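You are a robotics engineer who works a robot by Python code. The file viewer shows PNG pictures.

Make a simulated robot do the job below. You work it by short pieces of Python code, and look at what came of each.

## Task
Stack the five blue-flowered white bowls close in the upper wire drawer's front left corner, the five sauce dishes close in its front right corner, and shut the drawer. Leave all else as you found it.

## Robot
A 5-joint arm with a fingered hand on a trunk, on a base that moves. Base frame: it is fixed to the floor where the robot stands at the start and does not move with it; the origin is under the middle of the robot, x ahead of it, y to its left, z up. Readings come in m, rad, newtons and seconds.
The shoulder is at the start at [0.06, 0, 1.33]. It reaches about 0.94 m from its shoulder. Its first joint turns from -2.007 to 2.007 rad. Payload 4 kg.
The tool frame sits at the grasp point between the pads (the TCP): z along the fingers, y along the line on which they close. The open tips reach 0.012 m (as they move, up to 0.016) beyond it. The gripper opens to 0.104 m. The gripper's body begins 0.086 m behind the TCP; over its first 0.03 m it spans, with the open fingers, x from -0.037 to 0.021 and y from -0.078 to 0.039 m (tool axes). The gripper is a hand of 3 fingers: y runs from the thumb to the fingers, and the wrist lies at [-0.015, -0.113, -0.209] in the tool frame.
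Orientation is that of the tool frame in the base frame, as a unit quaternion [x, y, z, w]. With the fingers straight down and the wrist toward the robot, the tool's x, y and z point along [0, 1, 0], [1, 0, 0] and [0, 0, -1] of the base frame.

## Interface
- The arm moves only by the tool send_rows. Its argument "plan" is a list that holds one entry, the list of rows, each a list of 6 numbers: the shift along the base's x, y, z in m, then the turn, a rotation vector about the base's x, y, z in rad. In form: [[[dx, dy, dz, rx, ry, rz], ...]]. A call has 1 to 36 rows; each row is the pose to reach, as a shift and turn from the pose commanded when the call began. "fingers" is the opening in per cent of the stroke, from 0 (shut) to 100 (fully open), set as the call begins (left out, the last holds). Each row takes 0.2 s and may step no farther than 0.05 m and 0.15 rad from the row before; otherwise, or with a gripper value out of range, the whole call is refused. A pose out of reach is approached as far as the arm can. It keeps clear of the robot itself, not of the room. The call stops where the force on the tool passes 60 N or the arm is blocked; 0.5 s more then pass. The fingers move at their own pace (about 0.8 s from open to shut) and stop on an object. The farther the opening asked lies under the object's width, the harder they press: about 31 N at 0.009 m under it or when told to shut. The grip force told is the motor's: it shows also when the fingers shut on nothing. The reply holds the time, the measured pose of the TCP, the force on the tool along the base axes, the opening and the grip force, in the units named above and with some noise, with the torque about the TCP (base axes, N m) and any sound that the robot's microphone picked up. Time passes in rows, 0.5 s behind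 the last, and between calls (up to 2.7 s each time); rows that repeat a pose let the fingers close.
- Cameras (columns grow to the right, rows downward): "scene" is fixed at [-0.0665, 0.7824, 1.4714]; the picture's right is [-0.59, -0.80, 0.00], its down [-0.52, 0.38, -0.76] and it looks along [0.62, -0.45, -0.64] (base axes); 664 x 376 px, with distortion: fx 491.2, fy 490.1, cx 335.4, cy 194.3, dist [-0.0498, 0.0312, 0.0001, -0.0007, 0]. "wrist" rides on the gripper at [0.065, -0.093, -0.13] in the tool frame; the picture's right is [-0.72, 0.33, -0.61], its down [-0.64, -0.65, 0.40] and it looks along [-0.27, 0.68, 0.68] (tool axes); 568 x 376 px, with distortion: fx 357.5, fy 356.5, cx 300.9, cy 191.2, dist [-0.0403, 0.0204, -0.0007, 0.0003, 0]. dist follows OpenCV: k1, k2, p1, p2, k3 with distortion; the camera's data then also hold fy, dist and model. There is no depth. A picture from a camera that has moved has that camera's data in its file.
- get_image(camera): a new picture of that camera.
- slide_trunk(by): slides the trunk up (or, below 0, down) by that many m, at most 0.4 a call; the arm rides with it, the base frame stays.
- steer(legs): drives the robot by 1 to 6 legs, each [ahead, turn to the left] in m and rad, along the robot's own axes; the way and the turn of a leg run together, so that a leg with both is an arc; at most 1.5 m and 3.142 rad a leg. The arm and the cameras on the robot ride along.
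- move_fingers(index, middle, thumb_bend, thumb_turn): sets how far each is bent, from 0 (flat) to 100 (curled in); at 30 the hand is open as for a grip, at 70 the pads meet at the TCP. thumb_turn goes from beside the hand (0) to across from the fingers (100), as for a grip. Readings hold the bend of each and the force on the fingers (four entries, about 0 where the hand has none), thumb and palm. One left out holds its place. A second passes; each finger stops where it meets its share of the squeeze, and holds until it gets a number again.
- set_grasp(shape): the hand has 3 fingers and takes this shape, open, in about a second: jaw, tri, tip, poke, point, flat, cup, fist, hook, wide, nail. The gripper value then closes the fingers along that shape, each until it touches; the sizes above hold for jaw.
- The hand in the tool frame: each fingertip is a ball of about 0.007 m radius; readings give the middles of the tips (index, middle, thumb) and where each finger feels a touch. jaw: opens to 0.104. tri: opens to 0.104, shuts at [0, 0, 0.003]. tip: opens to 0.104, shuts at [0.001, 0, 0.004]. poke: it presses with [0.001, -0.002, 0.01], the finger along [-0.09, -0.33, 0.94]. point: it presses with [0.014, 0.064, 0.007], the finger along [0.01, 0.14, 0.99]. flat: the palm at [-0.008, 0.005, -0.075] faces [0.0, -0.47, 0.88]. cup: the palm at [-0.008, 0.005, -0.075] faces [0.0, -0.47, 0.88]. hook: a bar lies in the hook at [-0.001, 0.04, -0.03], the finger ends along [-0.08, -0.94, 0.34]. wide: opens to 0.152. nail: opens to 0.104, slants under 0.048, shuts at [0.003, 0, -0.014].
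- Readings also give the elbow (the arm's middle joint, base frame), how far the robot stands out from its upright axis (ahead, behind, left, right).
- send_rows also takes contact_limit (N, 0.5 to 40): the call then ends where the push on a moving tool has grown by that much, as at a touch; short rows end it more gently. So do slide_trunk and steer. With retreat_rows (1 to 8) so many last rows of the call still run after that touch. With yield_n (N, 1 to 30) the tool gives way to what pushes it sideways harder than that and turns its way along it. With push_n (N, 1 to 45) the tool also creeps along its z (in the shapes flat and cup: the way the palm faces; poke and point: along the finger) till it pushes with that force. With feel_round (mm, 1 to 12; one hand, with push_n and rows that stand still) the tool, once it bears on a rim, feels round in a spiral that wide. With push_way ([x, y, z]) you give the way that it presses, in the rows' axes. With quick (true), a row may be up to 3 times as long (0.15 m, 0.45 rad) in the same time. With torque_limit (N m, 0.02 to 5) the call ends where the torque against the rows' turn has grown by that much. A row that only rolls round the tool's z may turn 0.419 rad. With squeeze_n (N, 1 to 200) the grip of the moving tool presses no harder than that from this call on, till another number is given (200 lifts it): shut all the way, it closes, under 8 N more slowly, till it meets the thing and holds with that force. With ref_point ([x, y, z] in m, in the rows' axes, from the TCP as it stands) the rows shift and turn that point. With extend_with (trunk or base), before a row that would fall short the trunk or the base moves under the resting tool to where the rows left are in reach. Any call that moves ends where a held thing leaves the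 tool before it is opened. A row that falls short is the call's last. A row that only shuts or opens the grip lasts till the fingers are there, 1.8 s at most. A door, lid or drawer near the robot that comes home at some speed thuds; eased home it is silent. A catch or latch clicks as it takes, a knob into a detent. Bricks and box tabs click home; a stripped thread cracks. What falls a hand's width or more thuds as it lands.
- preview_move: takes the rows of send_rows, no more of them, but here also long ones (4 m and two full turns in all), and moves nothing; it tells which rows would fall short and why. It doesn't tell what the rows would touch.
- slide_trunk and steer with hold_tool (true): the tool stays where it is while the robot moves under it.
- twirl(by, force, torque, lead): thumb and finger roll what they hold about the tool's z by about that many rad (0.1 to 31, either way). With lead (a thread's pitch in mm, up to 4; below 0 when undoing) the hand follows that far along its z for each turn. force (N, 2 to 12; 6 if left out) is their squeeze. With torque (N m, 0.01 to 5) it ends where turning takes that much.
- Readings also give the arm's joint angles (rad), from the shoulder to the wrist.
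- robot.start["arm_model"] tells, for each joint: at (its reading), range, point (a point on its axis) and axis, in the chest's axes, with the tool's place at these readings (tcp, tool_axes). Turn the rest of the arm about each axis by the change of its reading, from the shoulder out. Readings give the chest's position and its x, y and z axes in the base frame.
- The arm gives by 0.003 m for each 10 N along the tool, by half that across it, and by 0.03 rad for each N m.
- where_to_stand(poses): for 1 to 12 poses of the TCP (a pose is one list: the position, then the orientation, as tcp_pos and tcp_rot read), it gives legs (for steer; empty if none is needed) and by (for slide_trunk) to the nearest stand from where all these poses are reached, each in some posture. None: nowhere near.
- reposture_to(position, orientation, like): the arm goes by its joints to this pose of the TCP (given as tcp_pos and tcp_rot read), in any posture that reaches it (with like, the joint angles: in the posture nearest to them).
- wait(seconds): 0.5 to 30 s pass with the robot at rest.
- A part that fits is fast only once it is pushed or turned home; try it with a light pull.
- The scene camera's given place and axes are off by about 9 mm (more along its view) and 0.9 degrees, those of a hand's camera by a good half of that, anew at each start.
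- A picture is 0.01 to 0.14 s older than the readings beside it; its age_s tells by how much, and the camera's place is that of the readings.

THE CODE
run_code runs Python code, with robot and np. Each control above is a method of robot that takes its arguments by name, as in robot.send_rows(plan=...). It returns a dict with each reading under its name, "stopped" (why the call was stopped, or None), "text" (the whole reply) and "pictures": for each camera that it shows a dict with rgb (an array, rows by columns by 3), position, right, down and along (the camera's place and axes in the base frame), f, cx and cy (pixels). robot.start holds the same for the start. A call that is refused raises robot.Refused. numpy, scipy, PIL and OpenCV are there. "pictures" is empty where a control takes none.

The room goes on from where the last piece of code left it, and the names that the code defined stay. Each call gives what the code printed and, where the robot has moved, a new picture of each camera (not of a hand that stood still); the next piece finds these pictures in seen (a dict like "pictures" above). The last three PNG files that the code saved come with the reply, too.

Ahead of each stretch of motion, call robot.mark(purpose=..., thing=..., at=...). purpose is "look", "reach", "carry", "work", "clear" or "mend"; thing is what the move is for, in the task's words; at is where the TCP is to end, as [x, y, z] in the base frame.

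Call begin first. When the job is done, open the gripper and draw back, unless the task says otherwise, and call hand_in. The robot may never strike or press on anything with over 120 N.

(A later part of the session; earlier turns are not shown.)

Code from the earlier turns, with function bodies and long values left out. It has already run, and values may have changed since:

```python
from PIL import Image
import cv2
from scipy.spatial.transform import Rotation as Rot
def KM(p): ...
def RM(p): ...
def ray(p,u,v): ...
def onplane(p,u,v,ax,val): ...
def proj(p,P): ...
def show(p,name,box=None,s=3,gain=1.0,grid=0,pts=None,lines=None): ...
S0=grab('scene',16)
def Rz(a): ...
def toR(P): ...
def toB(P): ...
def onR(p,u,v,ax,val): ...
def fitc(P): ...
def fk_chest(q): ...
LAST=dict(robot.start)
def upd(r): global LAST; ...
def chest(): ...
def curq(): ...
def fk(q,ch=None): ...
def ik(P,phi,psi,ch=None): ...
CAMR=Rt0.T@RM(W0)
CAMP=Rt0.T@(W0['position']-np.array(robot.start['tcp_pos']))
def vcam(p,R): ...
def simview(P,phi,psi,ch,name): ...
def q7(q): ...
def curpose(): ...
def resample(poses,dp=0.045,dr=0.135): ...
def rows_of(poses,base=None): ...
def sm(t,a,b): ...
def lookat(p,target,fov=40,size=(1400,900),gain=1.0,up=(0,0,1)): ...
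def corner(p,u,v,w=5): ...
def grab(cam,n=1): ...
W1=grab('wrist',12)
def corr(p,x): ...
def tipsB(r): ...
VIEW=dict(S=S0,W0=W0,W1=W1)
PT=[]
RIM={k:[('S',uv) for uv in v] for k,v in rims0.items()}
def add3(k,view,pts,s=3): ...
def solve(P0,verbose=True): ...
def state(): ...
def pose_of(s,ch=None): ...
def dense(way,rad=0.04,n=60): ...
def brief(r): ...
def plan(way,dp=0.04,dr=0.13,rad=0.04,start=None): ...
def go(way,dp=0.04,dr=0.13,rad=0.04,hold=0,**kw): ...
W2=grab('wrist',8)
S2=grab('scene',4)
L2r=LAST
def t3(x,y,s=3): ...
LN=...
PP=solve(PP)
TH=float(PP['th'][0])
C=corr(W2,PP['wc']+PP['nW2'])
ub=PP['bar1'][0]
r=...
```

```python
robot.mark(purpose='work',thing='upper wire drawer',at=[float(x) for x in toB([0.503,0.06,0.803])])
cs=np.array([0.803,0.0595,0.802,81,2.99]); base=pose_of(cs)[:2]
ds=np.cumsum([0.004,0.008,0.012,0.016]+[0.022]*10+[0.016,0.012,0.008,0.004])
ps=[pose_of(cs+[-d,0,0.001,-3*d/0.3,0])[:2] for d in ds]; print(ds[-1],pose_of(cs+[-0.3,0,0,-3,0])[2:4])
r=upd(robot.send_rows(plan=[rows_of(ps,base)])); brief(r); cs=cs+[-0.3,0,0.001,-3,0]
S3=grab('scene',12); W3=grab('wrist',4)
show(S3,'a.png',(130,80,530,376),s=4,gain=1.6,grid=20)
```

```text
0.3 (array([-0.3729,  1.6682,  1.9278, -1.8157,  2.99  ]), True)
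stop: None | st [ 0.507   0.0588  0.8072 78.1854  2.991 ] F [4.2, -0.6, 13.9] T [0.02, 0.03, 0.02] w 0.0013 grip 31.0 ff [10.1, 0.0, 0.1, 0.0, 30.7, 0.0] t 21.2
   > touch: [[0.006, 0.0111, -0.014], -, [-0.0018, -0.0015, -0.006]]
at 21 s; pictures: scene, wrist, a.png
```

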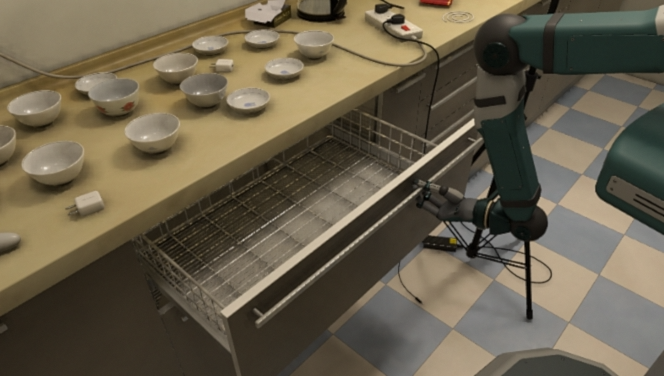

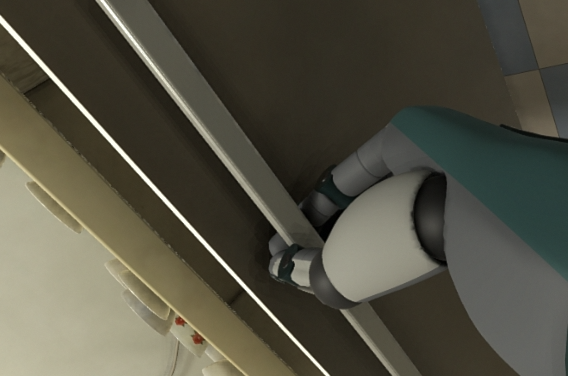

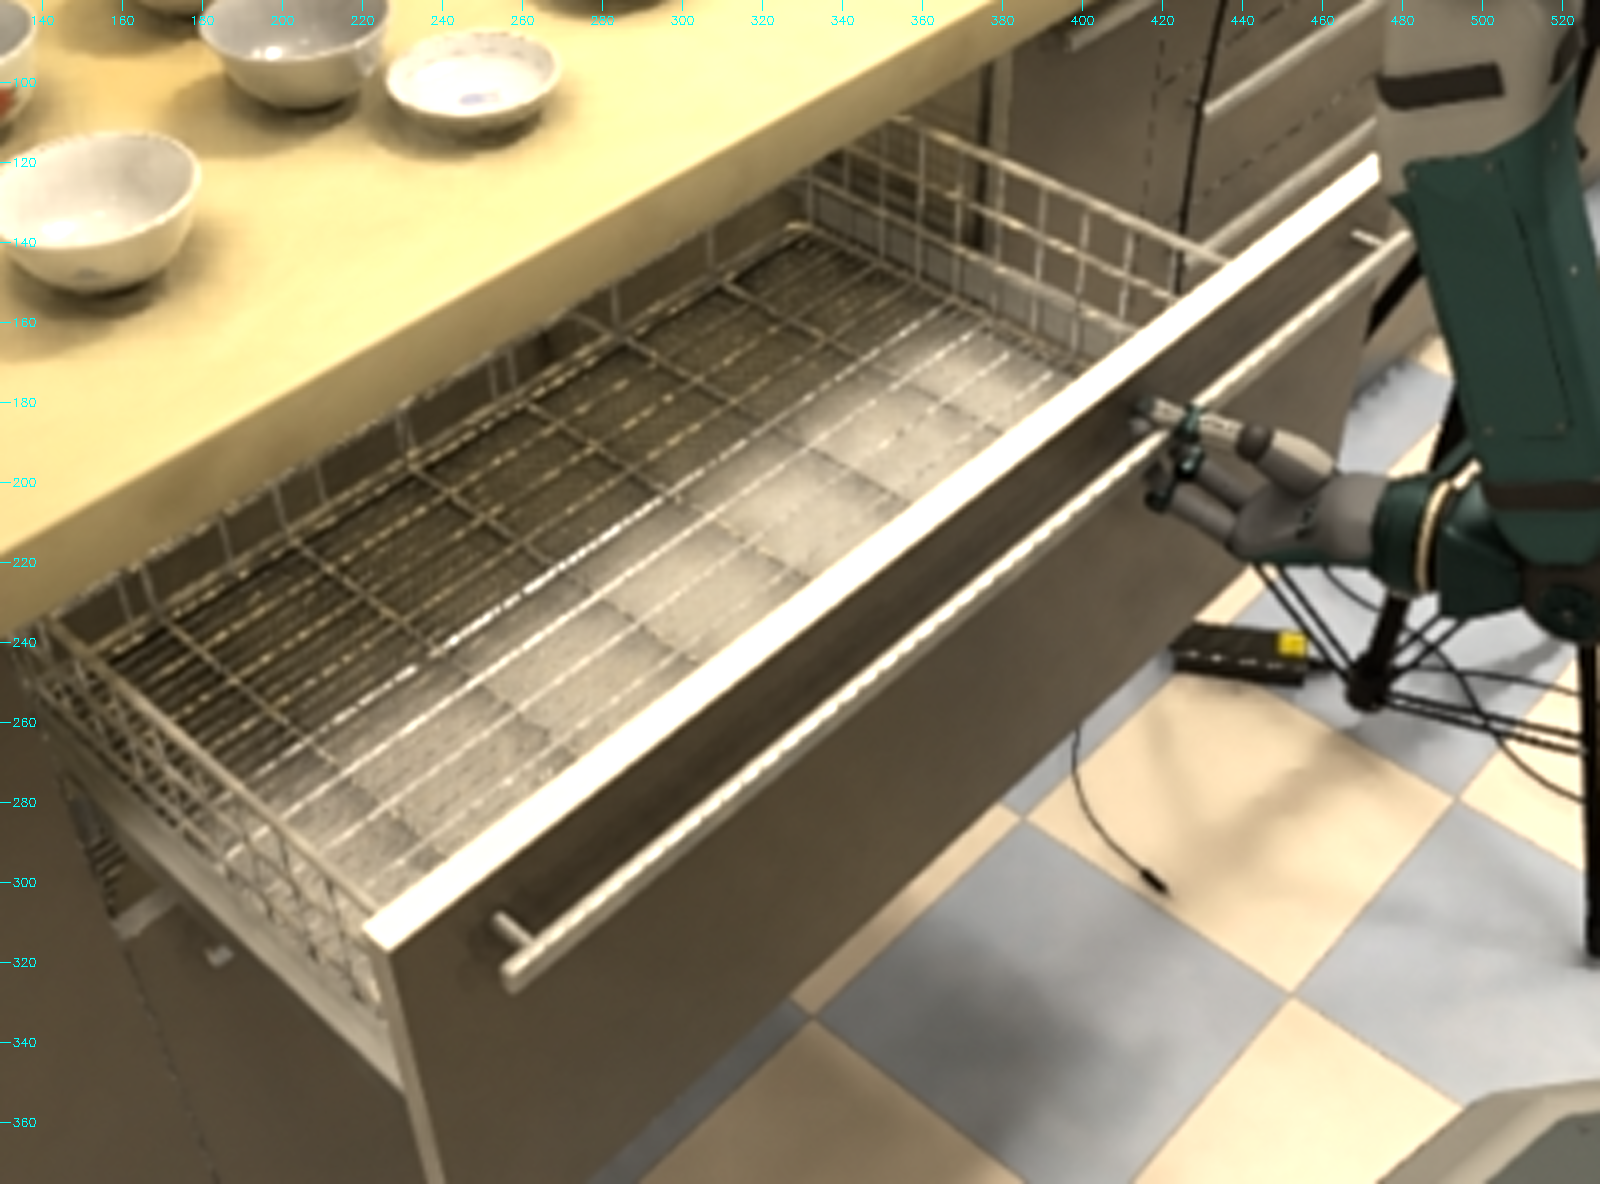

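```python
CS=corr(S3,PP['sc'])
print('panel',onR(CS,226.3,316.5,2,0.83),onR(CS,220.3,312,2,0.83),onR(CS,474,118,2,0.83),onR(CS,474,124.5,2,0.83))
print('bar',onR(CS,257,323,2,0.80),onR(CS,482,139,2,0.80), 'post',onR(CS,254.5,308.5,2,0.80),onR(CS,467.5,138,2,0.80))
print('seams',onR(CS,160,314,0,0.833),onR(CS,379,162,0,0.833))
for z in (0.72,0.74,0.76,0.78,0.80):
    print(z,'Ltop',onR(CS,143,236,2,z)[:2],onR(CS,221,309,2,z)[:2],'Rtop',onR(CS,354,109.3,2,z)[:2],onR(CS,435,145,2,z)[:2])
for z in (0.58,0.60,0.62,0.64,0.66,0.68):
    print(z,'BR',onR(CS,330,136,2,z)[:2],'R',onR(CS,400,172,2,z)[:2],'BL',onR(CS,153,243,2,z)[:2],'cross',[round(onR(CS,*uv,2,z)[1],3) for uv in [(171,234),(203,215),(233,197),(261,180),(286,165),(310,150)]])
show(S3,'a.png',(125,210,275,376),s=8,gain=1.7,grid=10)
show(S3,'b.png',(300,90,480,210),s=9,gain=1.7,grid=10)
```

```text
panel [0.5252 0.5651 0.83  ] [0.5392 0.5662 0.83  ] [ 0.5393 -0.2289  0.83  ] [ 0.5236 -0.2016  0.83  ]
bar [0.4981 0.5286 0.8   ] [ 0.495  -0.2013  0.8   ] post [0.5234 0.5123 0.8   ] [ 0.5242 -0.1809  0.8   ]
seams [0.833  0.5656 0.5525] [ 0.833  -0.2393  0.5414]
0.72 Ltop [0.905  0.5169] [0.6214 0.5224] Rtop [ 0.9122 -0.203 ] [ 0.6246 -0.2059]
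0.74 Ltop [0.8833 0.5242] [0.6072 0.5296] Rtop [ 0.8903 -0.1768] [ 0.6103 -0.1796]
0.76 Ltop [0.8615 0.5314] [0.5929 0.5367] Rtop [ 0.8684 -0.1505] [ 0.596  -0.1532]
0.78 Ltop [0.8398 0.5387] [0.5787 0.5439] Rtop [ 0.8465 -0.1242] [ 0.5817 -0.1269]
0.8 Ltop [0.8181 0.546 ] [0.5645 0.551 ] Rtop [ 0.8246 -0.0979] [ 0.5673 -0.1005]
0.58 BR [ 1.0123 -0.2025] R [ 0.7238 -0.1991] BL [1.0152 0.4621] cross [np.float64(0.412), np.float64(0.312), np.float64(0.209), np.float64(0.105), np.float64(0.005), np.float64(-0.101)]
0.6 BR [ 0.9916 -0.1803] R [ 0.7095 -0.177 ] BL [0.9945 0.4694] cross [np.float64(0.421), np.float64(0.323), np.float64(0.222), np.float64(0.12), np.float64(0.023), np.float64(-0.081)]
0.62 BR [ 0.9709 -0.1582] R [ 0.6952 -0.1549] BL [0.9737 0.4768] cross [np.float64(0.429), np.float64(0.333), np.float64(0.235), np.float64(0.136), np.float64(0.04), np.float64(-0.061)]
0.64 BR [ 0.9502 -0.136 ] R [ 0.6809 -0.1328] BL [0.9529 0.4842] cross [np.float64(0.438), np.float64(0.344), np.float64(0.248), np.float64(0.151), np.float64(0.058), np.float64(-0.041)]
0.66 BR [ 0.9294 -0.1138] R [ 0.6666 -0.1107] BL [0.9321 0.4916] cross [np.float64(0.446), np.float64(0.355), np.float64(0.261), np.float64(0.166), np.float64(0.075), np.float64(-0.021)]
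0.68 BR [ 0.9087 -0.0917] R [ 0.6523 -0.0886] BL [0.9113 0.499 ] cross [np.float64(0.455), np.float64(0.365), np.float64(0.274), np.float64(0.182), np.float64(0.093), np.float64(-0.001)]
at 21 s; pictures: a.png, b.png
```

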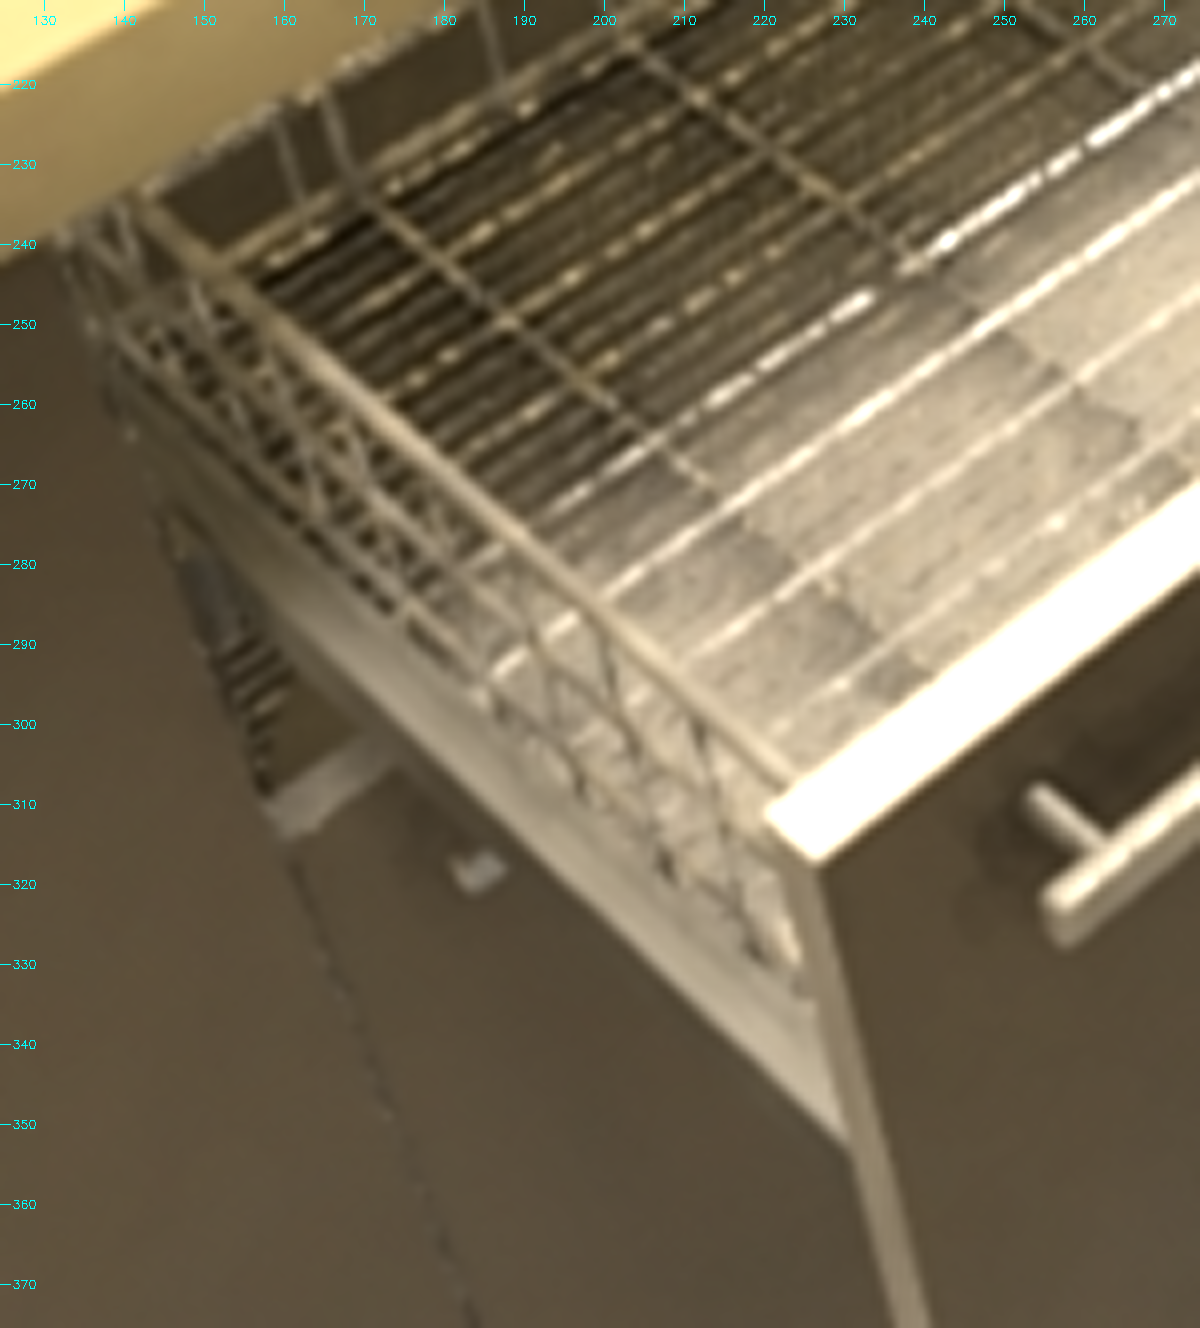

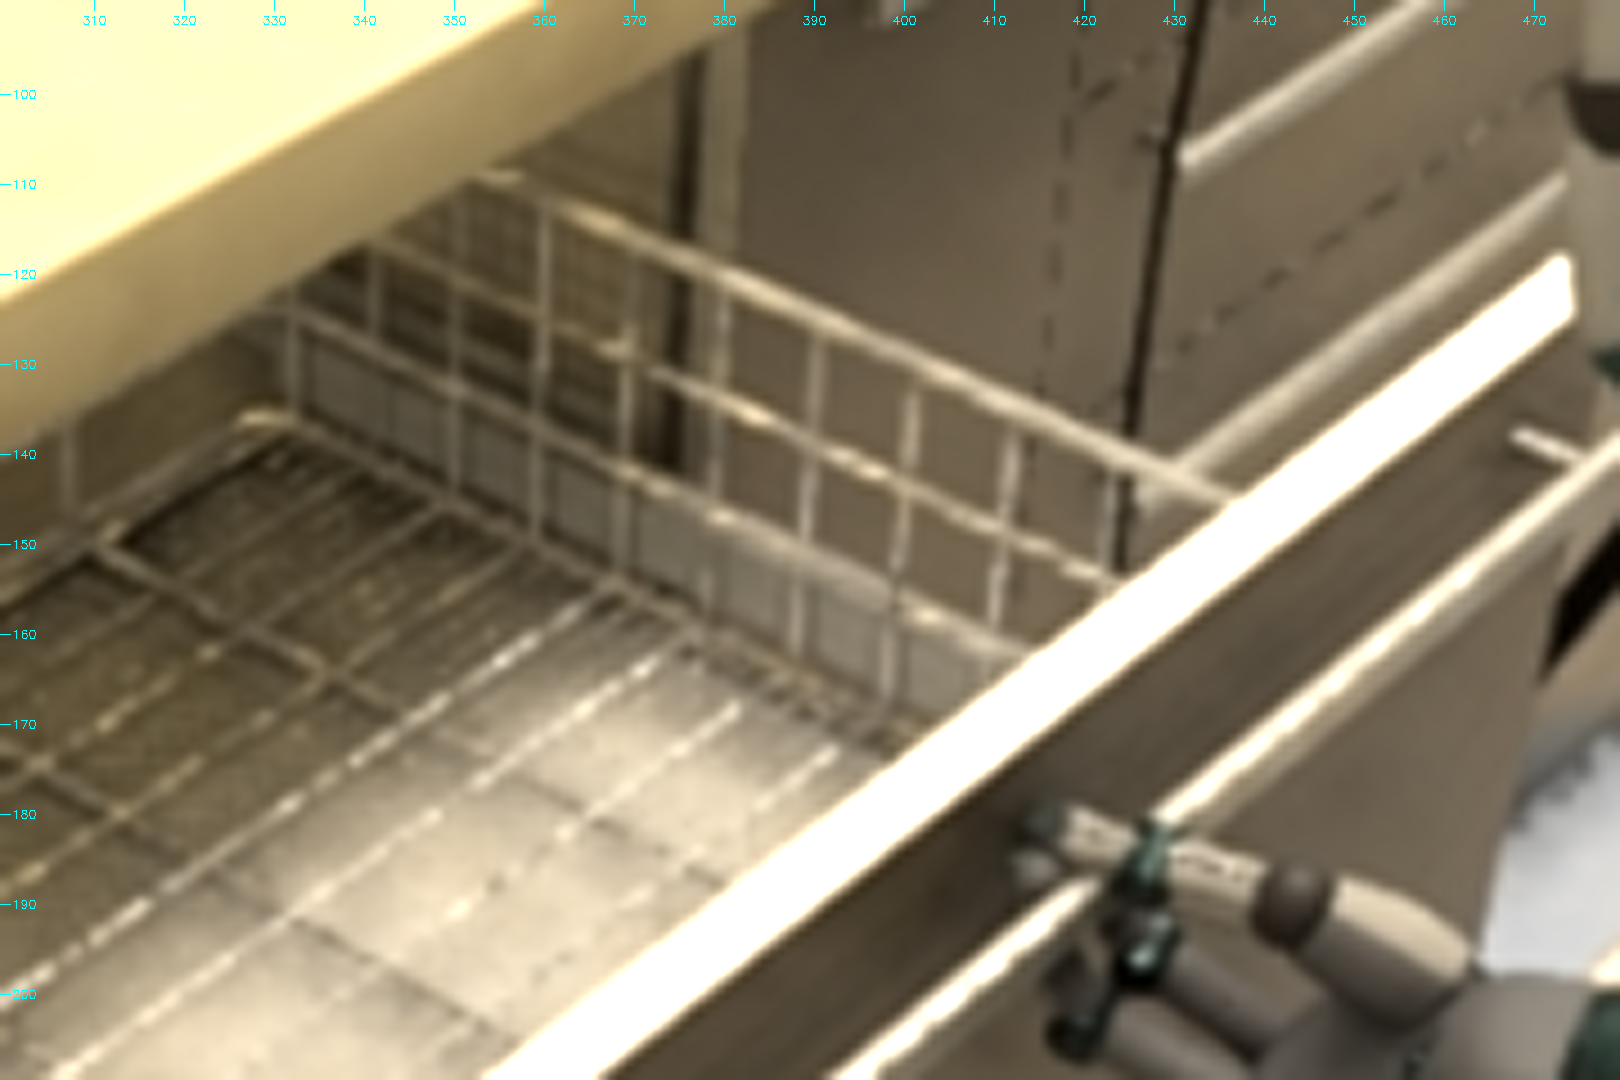

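```python
def tri(obs):
    A=np.zeros((3,3));b=np.zeros(3)
    for c,uv in obs:
        d=ray(c,*uv); M=np.eye(3)-np.outer(d,d); A+=M; b+=M@np.array(c['position'])
    X=np.linalg.solve(A,b); return X,[np.round(proj(c,X)[0]-uv,1) for c,uv in obs]
def totool(r,X): return (np.array(X)-np.array(r['tcp_pos']))@Rot.from_quat(r['tcp_rot']).as_matrix()
AX=np.array([0,0.602,0.799]); YP=np.array([0,0.799,-0.602])
c2=corr(W2,PP['wc']+PP['nW2'])
for nm,s,w in [('iTip',(346,155),(292.2,217.3)),('iDIP',(350.1,159.5),t3(938,592)),('iPIP',(357.4,166.6),t3(1027,505)),('mDIP',(343.6,164.5),t3(1005,635)),('mPIP',(350.5,174),t3(1105,555)),('tIP',(360.1,149.2),t3(835,935)),('tMCP',(373,157.6),t3(1010,920))]:
    X,e=tri([(CS,s),(c2,w)]); t=totool(L2r,X); print(nm,t,e,"y',h",t@YP,-t@AX)
# chest corner from trunk shift
c0s=dict(CS); c0s['position']=CS['position']-[0,0,0.11]
show(S0,'a.png',(580,40,664,160),s=6,gain=1.6,grid=10); show(S3,'b.png',(580,90,664,240),s=6,gain=1.6,grid=10)
# bowl profile in W1
c1=corr(W1,PP['wc']+PP['nW1'])
def profview(c,ctr,name,half=0.08,zc=0.91):
    o=toR(c['position']); n=np.r_[ctr[:2]-o[:2],0]; n/=np.linalg.norm(n); e=np.array([n[1],-n[0],0])
    xs=np.arange(-half,half,0.0001); zs=np.arange(zc+0.05,zc-0.05,-0.0001); X,Z=np.meshgrid(xs,zs)
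    P=np.r_[ctr[:2],0]+X[...,None]*e+Z[...,None]*np.array([0,0,1.])
    m=proj(c,toB(P.reshape(-1,3))).reshape(*X.shape,2).astype(np.float32)
    a=np.clip(cv2.remap(c['f32'],m[...,0],m[...,1],cv2.INTER_CUBIC)*1.1,0,255).astype(np.uint8)
    for x in np.arange(-0.06,0.061,0.01): i=int((x+half)*1e4); cv2.line(a,(i,0),(i,a.shape[0]),(0,160,255),1); cv2.putText(a,'%.2f'%x,(i,12),0,.4,(0,0,255),1)
    for z in np.arange(0.87,0.951,0.01): i=int((zc+0.05-z)*1e4); cv2.line(a,(0,i),(a.shape[1],i),(0,160,255),1); cv2.putText(a,'%.2f'%z,(0,i),0,.4,(0,0,255),1)
    return a
Image.fromarray(np.vstack([profview(c1,PP['oB3'],'')[100:900],profview(c1,PP['oD5'],'')[200:900]])).save('c.png')
```

```text
iTip [0.0055 0.026  0.0048] [array([-0. , -0.1]), array([ 0.5, -0.1])] y',h 0.017886353233489315 -0.019448869053388423
iDIP [ 0.0068  0.0326 -0.0101] [array([0. , 0.2]), array([-0.8,  0.2])] y',h 0.03213515344317425 -0.011544650208974008
iPIP [ 0.0088  0.0386 -0.0343] [array([-0. , -0.1]), array([ 0.5, -0.1])] y',h 0.05142899568236545 0.0041643866081189414
mDIP [-0.0117  0.0404 -0.0058] [array([0. , 0.3]), array([-1.1,  0.3])] y',h 0.035775451506978403 -0.019740920274025787
mPIP [-0.0127  0.0497 -0.0314] [array([-0.2, -0.6]), array([ 2.9, -0.8])] y',h 0.058622061422017195 -0.004781899127402578
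tIP [ 0.0003 -0.0347 -0.0154] [array([ 0. , -0.5]), array([ 3. , -0.7])] y',h -0.018483863571314683 0.03316020370738112
tMCP [-0.0001 -0.0402 -0.0513] [array([-0. , -0.4]), array([ 2.5, -0.6])] y',h -0.0012043364775080505 0.06516291273112472
at 21 s; pictures: a.png, b.png, c.png
```

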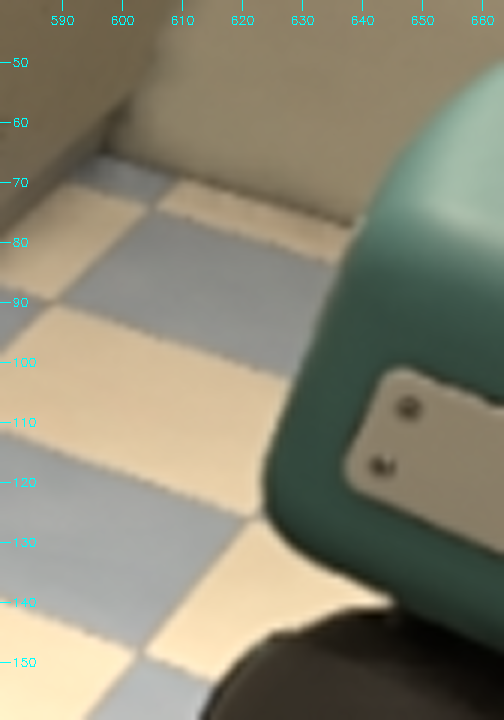

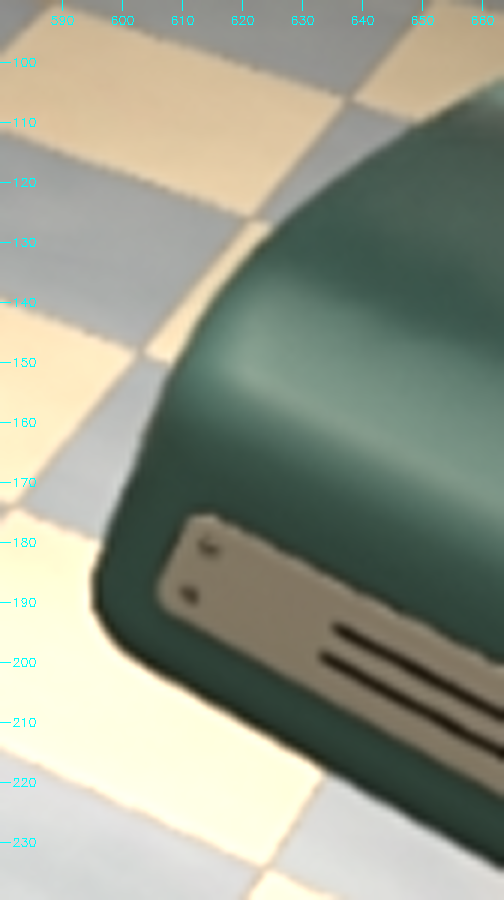

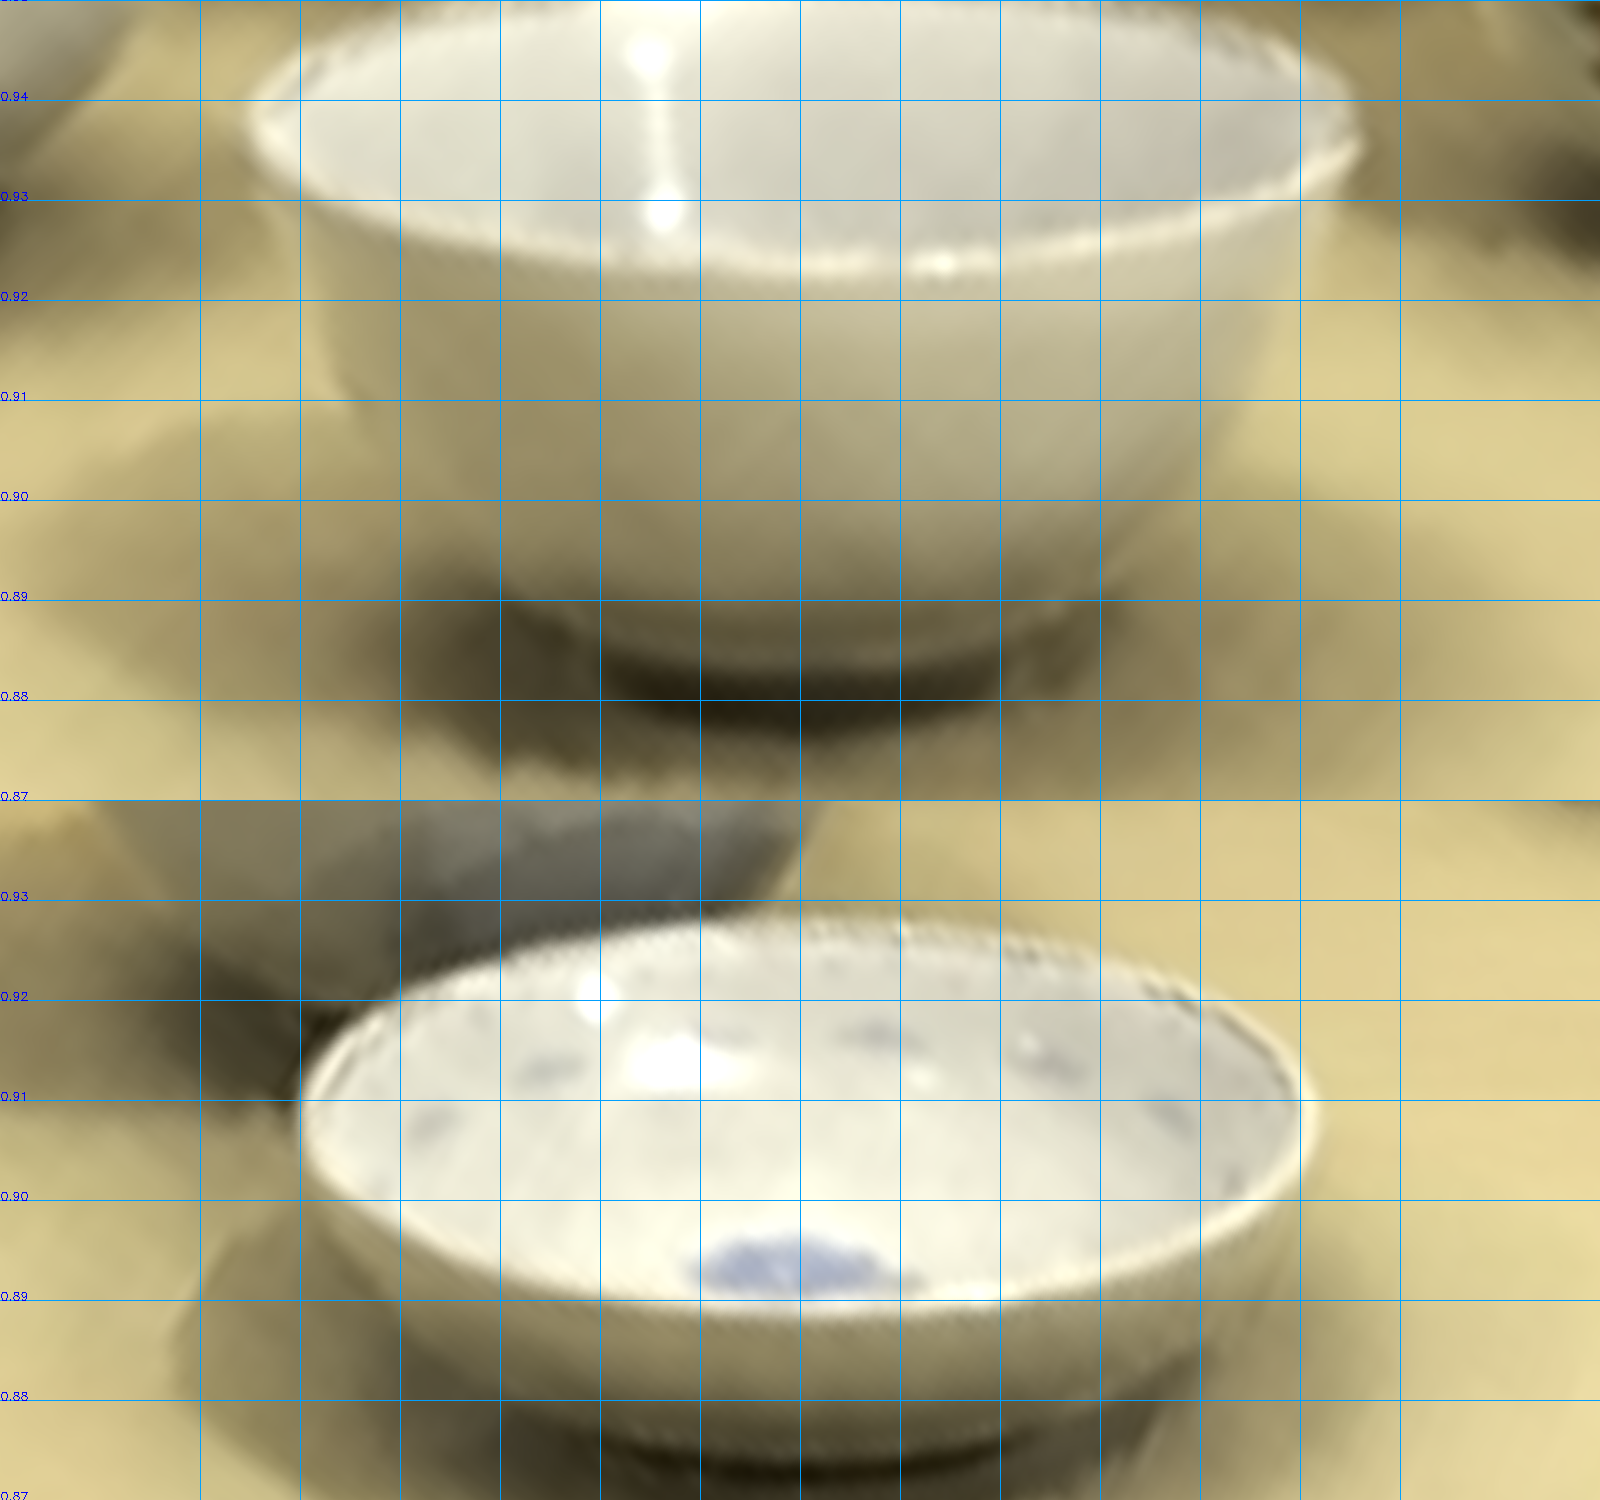

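```python
for a,b in [((647.8,107.7),(614.3,180.8)),((643.5,117.5),(611.2,188.8))]: print(tri([(c0s,a),(CS,b)]))
print(onplane(CS,597,195,1,0.3))
def chest_at(u,v,z,hd=0): 
    return toB([u,v,z]),Rz(TH+hd)
def scara(P,ang,ch=None,phi=0):
    """TCP P (room), ang: direction (deg, room) of the fingers' side (outward from the bowl)"""
    c,A=ch or chest(); a=np.radians(ang); yp=np.array([np.cos(a),np.sin(a),0]); xx=np.array([-np.sin(a),np.cos(a),0])
    W=np.array(P)+0.0355*yp-0.015*xx; sh=toR(c+A@[0.06,0,0]); al=np.arctan2(W[1]-sh[1],W[0]-sh[0])
    psi=(al-a+np.pi)%(2*np.pi)-np.pi
    return np.r_[P,phi,psi]
def rimpt(c,ang,r,z): a=np.radians(ang); return np.array([c[0]+r*np.cos(a),c[1]+r*np.sin(a),z])
ch=chest_at(0.48,0.15,1.22)
s=scara([0.9,0.3,0.93],-120,ch); p,R,q,ok,pts=pose_of(s,ch); print(s,ok,toR(R.T))
for v in (0.1,0.17,0.25):
  for zc in (1.22,1.3):
    ch=chest_at(0.48,v,zc); print('stand',v,zc)
    for k in ('B1','B2','B3','B6','D1','D2','D3'):
        print('   ',k,[a for a in range(-180,180,15) if pose_of(scara(rimpt(PP['o'+k],a,0.05,0.93 if k[0]=='B' else 0.903),a,ch),ch)[3]] if k not in('B2','B3','B6') else '')
    for nm,c,zs in (('L',(0.615,0.455),(0.64,0.8,0.9,0.97)),('L2',(0.70,0.455),(0.8,0.9,0.97)),('R',(0.61,-0.13),(0.61,0.8,0.9,0.97))):
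        print('   ',nm,[(z,[a for a in range(-90,91,30) if pose_of(scara(rimpt(c,a,0.05,z),a,ch),ch)[3]]) for z in zs])
```

```text
(array([0.1081, 0.2029, 1.0796]), [array([0., 0.]), array([-0., -0.])])
(array([0.1075, 0.2033, 1.0665]), [array([0.2, 0.1]), array([-0.2, -0.1])])
[0.0892 0.3    1.1173]
[0.9    0.3    0.93   0.     2.4619] True [[ 0.8662 -0.4996 -0.    ]
 [-0.399  -0.6918 -0.6018]
 [ 0.3007  0.5213 -0.7986]]
stand 0.1 1.22
    B1 []
    B2 
    B3 
    B6 
    D1 []
    D2 [-165, -150, -135, -120, 120, 135, 150, 165]
    D3 [-180, -165, -150, -135, -120, -105, -90, 75, 90, 105, 120, 135, 150]
    L [(0.64, [-90, -60, -30, 0, 30, 60, 90]), (0.8, [-90, -60, -30, 0, 30, 60, 90]), (0.9, [-90, -60, -30, 0, 30, 60, 90]), (0.97, [-90, -60, -30, 0, 30, 60, 90])]
    L2 [(0.8, [-90, -60, -30, 0, 30, 60, 90]), (0.9, [-90, -60, -30, 0, 30, 60, 90]), (0.97, [-90, -60, -30, 0, 30, 60, 90])]
    R [(0.61, [-90, -60, -30, 0, 30, 60, 90]), (0.8, [-90, -60, -30, 0, 30, 60]), (0.9, [-90, -60, -30, 0]), (0.97, [-90, -60, -30, 0])]
stand 0.1 1.3
    B1 []
    B2 
    B3 
    B6 
    D1 []
    D2 [-165, -150, -135, -120, 135, 150, 165]
    D3 [-180, -165, -150, -135, -120, -105, 90, 105, 120, 135, 150]
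    L [(0.64, [-90, -60, -30, 0, 30, 60, 90]), (0.8, [-90, -60, -30, 0, 30, 60, 90]), (0.9, [-90, -60, -30, 0, 30, 60, 90]), (0.97, [-90, -60, -30, 0, 30, 60, 90])]
    L2 [(0.8, [-90, -60, -30, 0, 30, 60, 90]), (0.9, [-90, -60, -30, 0, 30, 60, 90]), (0.97, [-90, -60, -30, 0, 30, 60, 90])]
    R [(0.61, [-90, -60, -30, 0, 30, 60, 90]), (0.8, [-90, -60, -30, 0, 30, 60, 90]), (0.9, [-90, -60, -30, 0, 30]), (0.97, [-90, -60, -30, 0])]
stand 0.17 1.22
    B1 []
    B2 
    B3 
    B6 
    D1 [-180, -150, -135]
    D2 [-180, -165, -150, -135, -120, 120, 135, 150]
    D3 [-180, -165, -150, -135, -120, 90, 105, 120, 135, 150]
    L [(0.64, [-90, -60, -30, 0, 30, 60, 90]), (0.8, [-90, -60, -30, 0, 30, 60, 90]), (0.9, [-30, 0, 30, 60, 90]), (0.97, [-30, 0, 30, 60, 90])]
    L2 [(0.8, [-90, -60, -30, 0, 30, 60, 90]), (0.9, [-60, -30, 0, 30, 60, 90]), (0.97, [-60, -30, 0, 30, 60, 90])]
    R [(0.61, [-90, -60, -30, 0, 30, 60, 90]), (0.8, [-90, -60, -30, 0, 30, 60, 90]), (0.9, [-90, -60, -30, 0, 30, 60]), (0.97, [-90, -60, -30, 0, 30])]
stand 0.17 1.3
    B1 []
    B2 
    B3 
    B6 
    D1 []
    D2 [-180, -165, -150, -135, 135, 150]
    D3 [-180, -165, -150, -135, -120, 105, 120, 135, 150]
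    L [(0.64, [-90, -60, -30, 0, 30, 60, 90]), (0.8, [-90, -60, -30, 0, 30, 60, 90]), (0.9, [-60, -30, 0, 30, 60, 90]), (0.97, [-30, 0, 30, 60, 90])]
    L2 [(0.8, [-90, -60, -30, 0, 30, 60, 90]), (0.9, [-90, -60, -30, 0, 30, 60, 90]), (0.97, [-60, -30, 0, 30, 60, 90])]
    R [(0.61, [-90, -60, -30, 0, 30, 60, 90]), (0.8, [-90, -60, -30, 0, 30, 60, 90]), (0.9, [-90, -60, -30, 0, 30, 60, 90]), (0.97, [-90, -60, -30, 0, 30, 60])]
stand 0.25 1.22
    B1 [-180, -165, -135, -120, -105, 165]
    B2 
    B3 
    B6 
    D1 [-180, -150, -135, -120, 165]
    D2 [-180, -165, -150, 135, 150]
    D3 [-180, -165, -150, -135, 105, 120, 135, 165]
    L [(0.64, [-90, -60, -30, 0, 30, 60, 90]), (0.8, [-30, 0, 30, 60, 90]), (0.9, [30, 60, 90]), (0.97, [30, 60, 90])]
    L2 [(0.8, [-60, -30, 0, 30, 60, 90]), (0.9, [-30, 0, 30, 60, 90]), (0.97, [-30, 0, 30, 60, 90])]
    R [(0.61, [-90, -60, -30, 0, 30, 60, 90]), (0.8, [-90, -60, -30, 0, 30, 60, 90]), (0.9, [-90, -60, -30, 0, 30, 60, 90]), (0.97, [-90, -60, -30, 0, 30, 60, 90])]
stand 0.25 1.3
    B1 [-180, -165, -135, -120]
    B2 
    B3 
    B6 
    D1 [-180, -150, -135]
    D2 [-180, -165, 150]
    D3 [-180, -165, -150, 120, 135, 165]
    L [(0.64, [-90, -60, -30, 0, 30, 60, 90]), (0.8, [-90, -60, -30, 0, 30, 60, 90]), (0.9, [0, 30, 60, 90]), (0.97, [30, 60, 90])]
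    L2 [(0.8, [-90, -60, -30, 0, 30, 60, 90]), (0.9, [-60, -30, 0, 30, 60, 90]), (0.97, [-30, 0, 30, 60, 90])]
    R [(0.61, [-90, -60, -30, 0, 30, 60, 90]), (0.8, [-90, -60, -30, 0, 30, 60, 90]), (0.9, [-90, -60, -30, 0, 30, 60, 90]), (0.97, [-90, -60, -30, 0, 30, 60, 90])]
at 21 s; pictures: none, as the robot has not moved
```

```python
def seg(a,b,r,n): return [np.r_[np.array(a)+(np.array(b)-np.array(a))*t,r] for t in np.linspace(0,1,n)]
WR=np.array([-0.015,-0.113,-0.209])
def hand_spheres(w=0.03):
    h=w/2+0.0075; k=(h-0.025); S=[]
    for x0,x1,dy in ((0.0055,0.011,0),(-0.011,-0.014,0.004)):
        tip=[x0,h,0.004]; dip=[x0,0.0326+dy+k*0.85,-0.009]; pip=[(x0+x1)/2,0.039+dy*2+k*0.6,-0.033]; mcp=[x1,0.025+dy,-0.075]
        S+=seg(tip,dip,0.0075,3)+seg(dip,pip,0.0095,4)+seg(pip,mcp,0.0105,5)
    tip=[0,-h,0.002]; ip=[0,-0.0347-k*0.85,-0.0154]; mc=[0,-0.04-k*0.55,-0.051]; cm=[0,-0.04,-0.09]
    S+=seg(tip,ip,0.008,3)+seg(ip,mc,0.0105,4)+seg(mc,cm,0.015,4)
    S+=seg(WR+AX*0.17+[0.008,0,0],WR+AX*0.11+[0.005,0,0],0.03,3)+seg(WR+AX*0.10,WR+AX*0.04,0.04,3)+[np.r_[WR,0.05]]
    S+=[np.r_[CAMP,0.015],np.r_[CAMP-0.015*CAMR[:,2],0.02]]
    return np.array(S)
DU=0.524  # outer face of the drawer panel
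def boxes():
    return dict(counter=([0.787,-3,0.838],[1.45,3,0.882]),wall=([1.385,-3,0],[2,3,3]),panel=([DU,-0.235,0.55],[DU+0.017,0.566,0.83]),bar=([DU-0.035,-0.2,0.793],[DU-0.02,0.53,0.807]),
      railL=([DU,0.52,0.59],[1.0,0.535,0.733]),railR=([DU,-0.205,0.59],[1.0,-0.19,0.733]),floor=([DU,-0.2,0.55],[1.0,0.53,0.59]),cabL=([0.833,0.55,0],[1.4,3,0.84]),cabR=([0.833,-3,0],[1.4,-0.22,0.84]))
ITEMS={k:np.r_[PP['o'+k],0.051 if k[0]=='D' else 0.056,0.882,0.909 if k[0]=='D' else 0.94] for k in RIM}
ITEMS['plug1']=np.array([0.865,0.60,0.035,0.882,0.91]); ITEMS['plug2']=np.array([1.13,0.09,0.035,0.882,0.91])
def clear(states,w=0.03,skip=(),held=None,ch=None):
    H=hand_spheres(w); best={}; c,A=ch or chest()
    if held is not None: H=np.vstack([H,held])
    for s in states:
        p,R,q,ok,pts=pose_of(s,ch)
        if not ok: best['UNREACH']=(-1,s); continue
        SB=np.vstack([np.c_[p+H[:,:3]@R.T,H[:,3]],np.array(seg(pts[3],pts[2],0.048,8))])
        X=toR(SB[:,:3]); r=SB[:,3]; D={}
        bd=lambda X,lo,hi: np.linalg.norm(np.maximum(0,np.maximum(np.array(lo)-X,X-np.array(hi))),axis=1)
        for k,(lo,hi) in boxes().items(): D[k]=bd(X,lo,hi)-r
        Xc=(SB[:,:3]-c)@A
        D['chest']=bd(Xc,[-0.2,-0.185,-0.16],[0.11,0.185,-0.09])-r-0.02; D['column']=bd(Xc,[-0.3,-0.15,-1.1],[-0.035,0.15,0.3])-r
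        for k,(u,v,rr,z0,z1) in ITEMS.items():
            D[k]=np.hypot(np.maximum(0,np.hypot(X[:,0]-u,X[:,1]-v)-rr),np.maximum(0,np.maximum(z0-X[:,2],X[:,2]-z1)))-r
        for k,d in D.items():
            if k not in skip and (k not in best or d.min()<best[k][0]): best[k]=(d.min(),s,int(d.argmin()))
    for k,v in sorted(best.items(),key=lambda kv:kv[1][0])[:5]:
        if v[0]<0.05: print('  clr',k,round(v[0],4),v[1],v[2:])
way=[[0.45,0.06,0.787,73,2.99],[0.445,0.08,0.87,60,2.99],[0.53,0.2,1.0,62,2.99],[0.52,0.33,1.08,72,2.99]]
clear(dense([cs]+way)[::6],skip=('bar',)); clear(dense([cs]+way)[100::6])
ps=plan(way,start=cs); print(len(ps),robot.preview_move(plan=[rows_of(ps,pose_of(cs)[:2])])['text'])
p,R,q,ok,_=pose_of(way[-1]); c=vcam(p,R); print(toR(c['position']),toR(c['along']))
for o in ([1.0,0.6,0.92],[1.0,0.8,0.92],[1.0,1.0,0.92],[1.0,1.3,0.92],[1.3,0.55,0.92],[1.3,0.55,1.4]): print(o,proj(c,toB(o)))
```

```text
clr panel -0.001 [ 0.503   0.0595  0.803  78.      2.99  ] (0,)
  clr bar 0.0183 [ 0.4517  0.0643  0.8057 70.4645  2.99  ] (0,)
12 every row is in reach
fingertips at the last pose, as now bent (base frame): [[0.454, 0.422, 1.078], [0.441, 0.431, 1.078], [0.447, 0.424, 1.085]]
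[0.4384 0.1866 1.1348] [ 0.528   0.7128 -0.4616]
[1.0, 0.6, 0.92] [[182.4799 162.8021]]
[1.0, 0.8, 0.92] [[217.9655 225.5025]]
[1.0, 1.0, 0.92] [[243.2665 269.8533]]
[1.0, 1.3, 0.92] [[269.8676 316.1773]]
[1.3, 0.55, 0.92] [[ 96.5418 107.0897]]
[1.3, 0.55, 1.4] [[-154.8214  260.0986]]
at 21 s; pictures: scene, wrist
```

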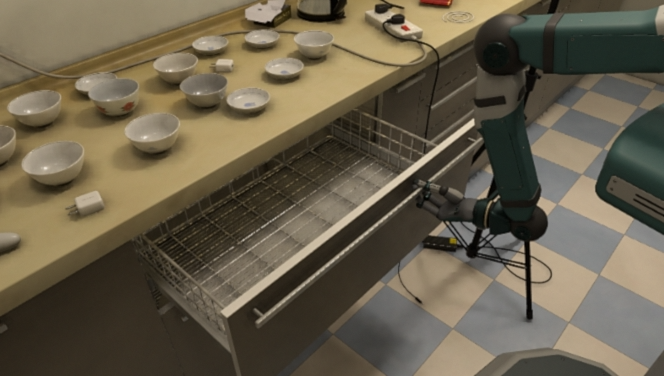

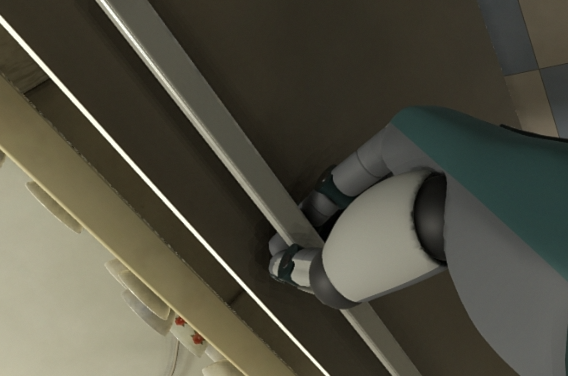

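```python
robot.mark(purpose='clear',thing="upper wire drawer's handle",at=[float(x) for x in toB(way[-1][:3])])
ps=[pose_of(cs+[-0.001,0,-0.001,0,0])[:2],pose_of(cs+[-0.002,0,-0.002,0,0])[:2],pose_of(cs+[-0.008,0,-0.004,0,0])[:2]]+plan(way,start=cs+[-0.008,0,-0.004,0,0],dp=0.035)
r=upd(robot.send_rows(plan=[rows_of(ps,pose_of(cs)[:2])],fingers=32)); brief(r)
W4=grab('wrist',16); S4=grab('scene',8); L4r=LAST
show(W4,'a.png',None,s=3,gain=1.2,grid=20)
c4=corr(W4,PP['wc'])
Image.fromarray(lookat(c4,toB([1.1,0.8,0.93]),50,(1800,800),1.15)).save('b.png')
CS=corr(S4,PP['sc']); show(S4,'c.png',(130,80,530,376),s=4,gain=1.6,grid=20)
```

```text
stop: None | st [ 0.518   0.33    1.0809 72.112   2.991 ] F [0.7, 0.4, -0.5] T [0.02, -0.02, -0.03] w 0.033 grip 0.0 ff [0.0, 0.0, 0.0, 0.0, 0.0, 0.0] t 25.2
at 25 s; pictures: scene, wrist, a.png, b.png, c.png
```

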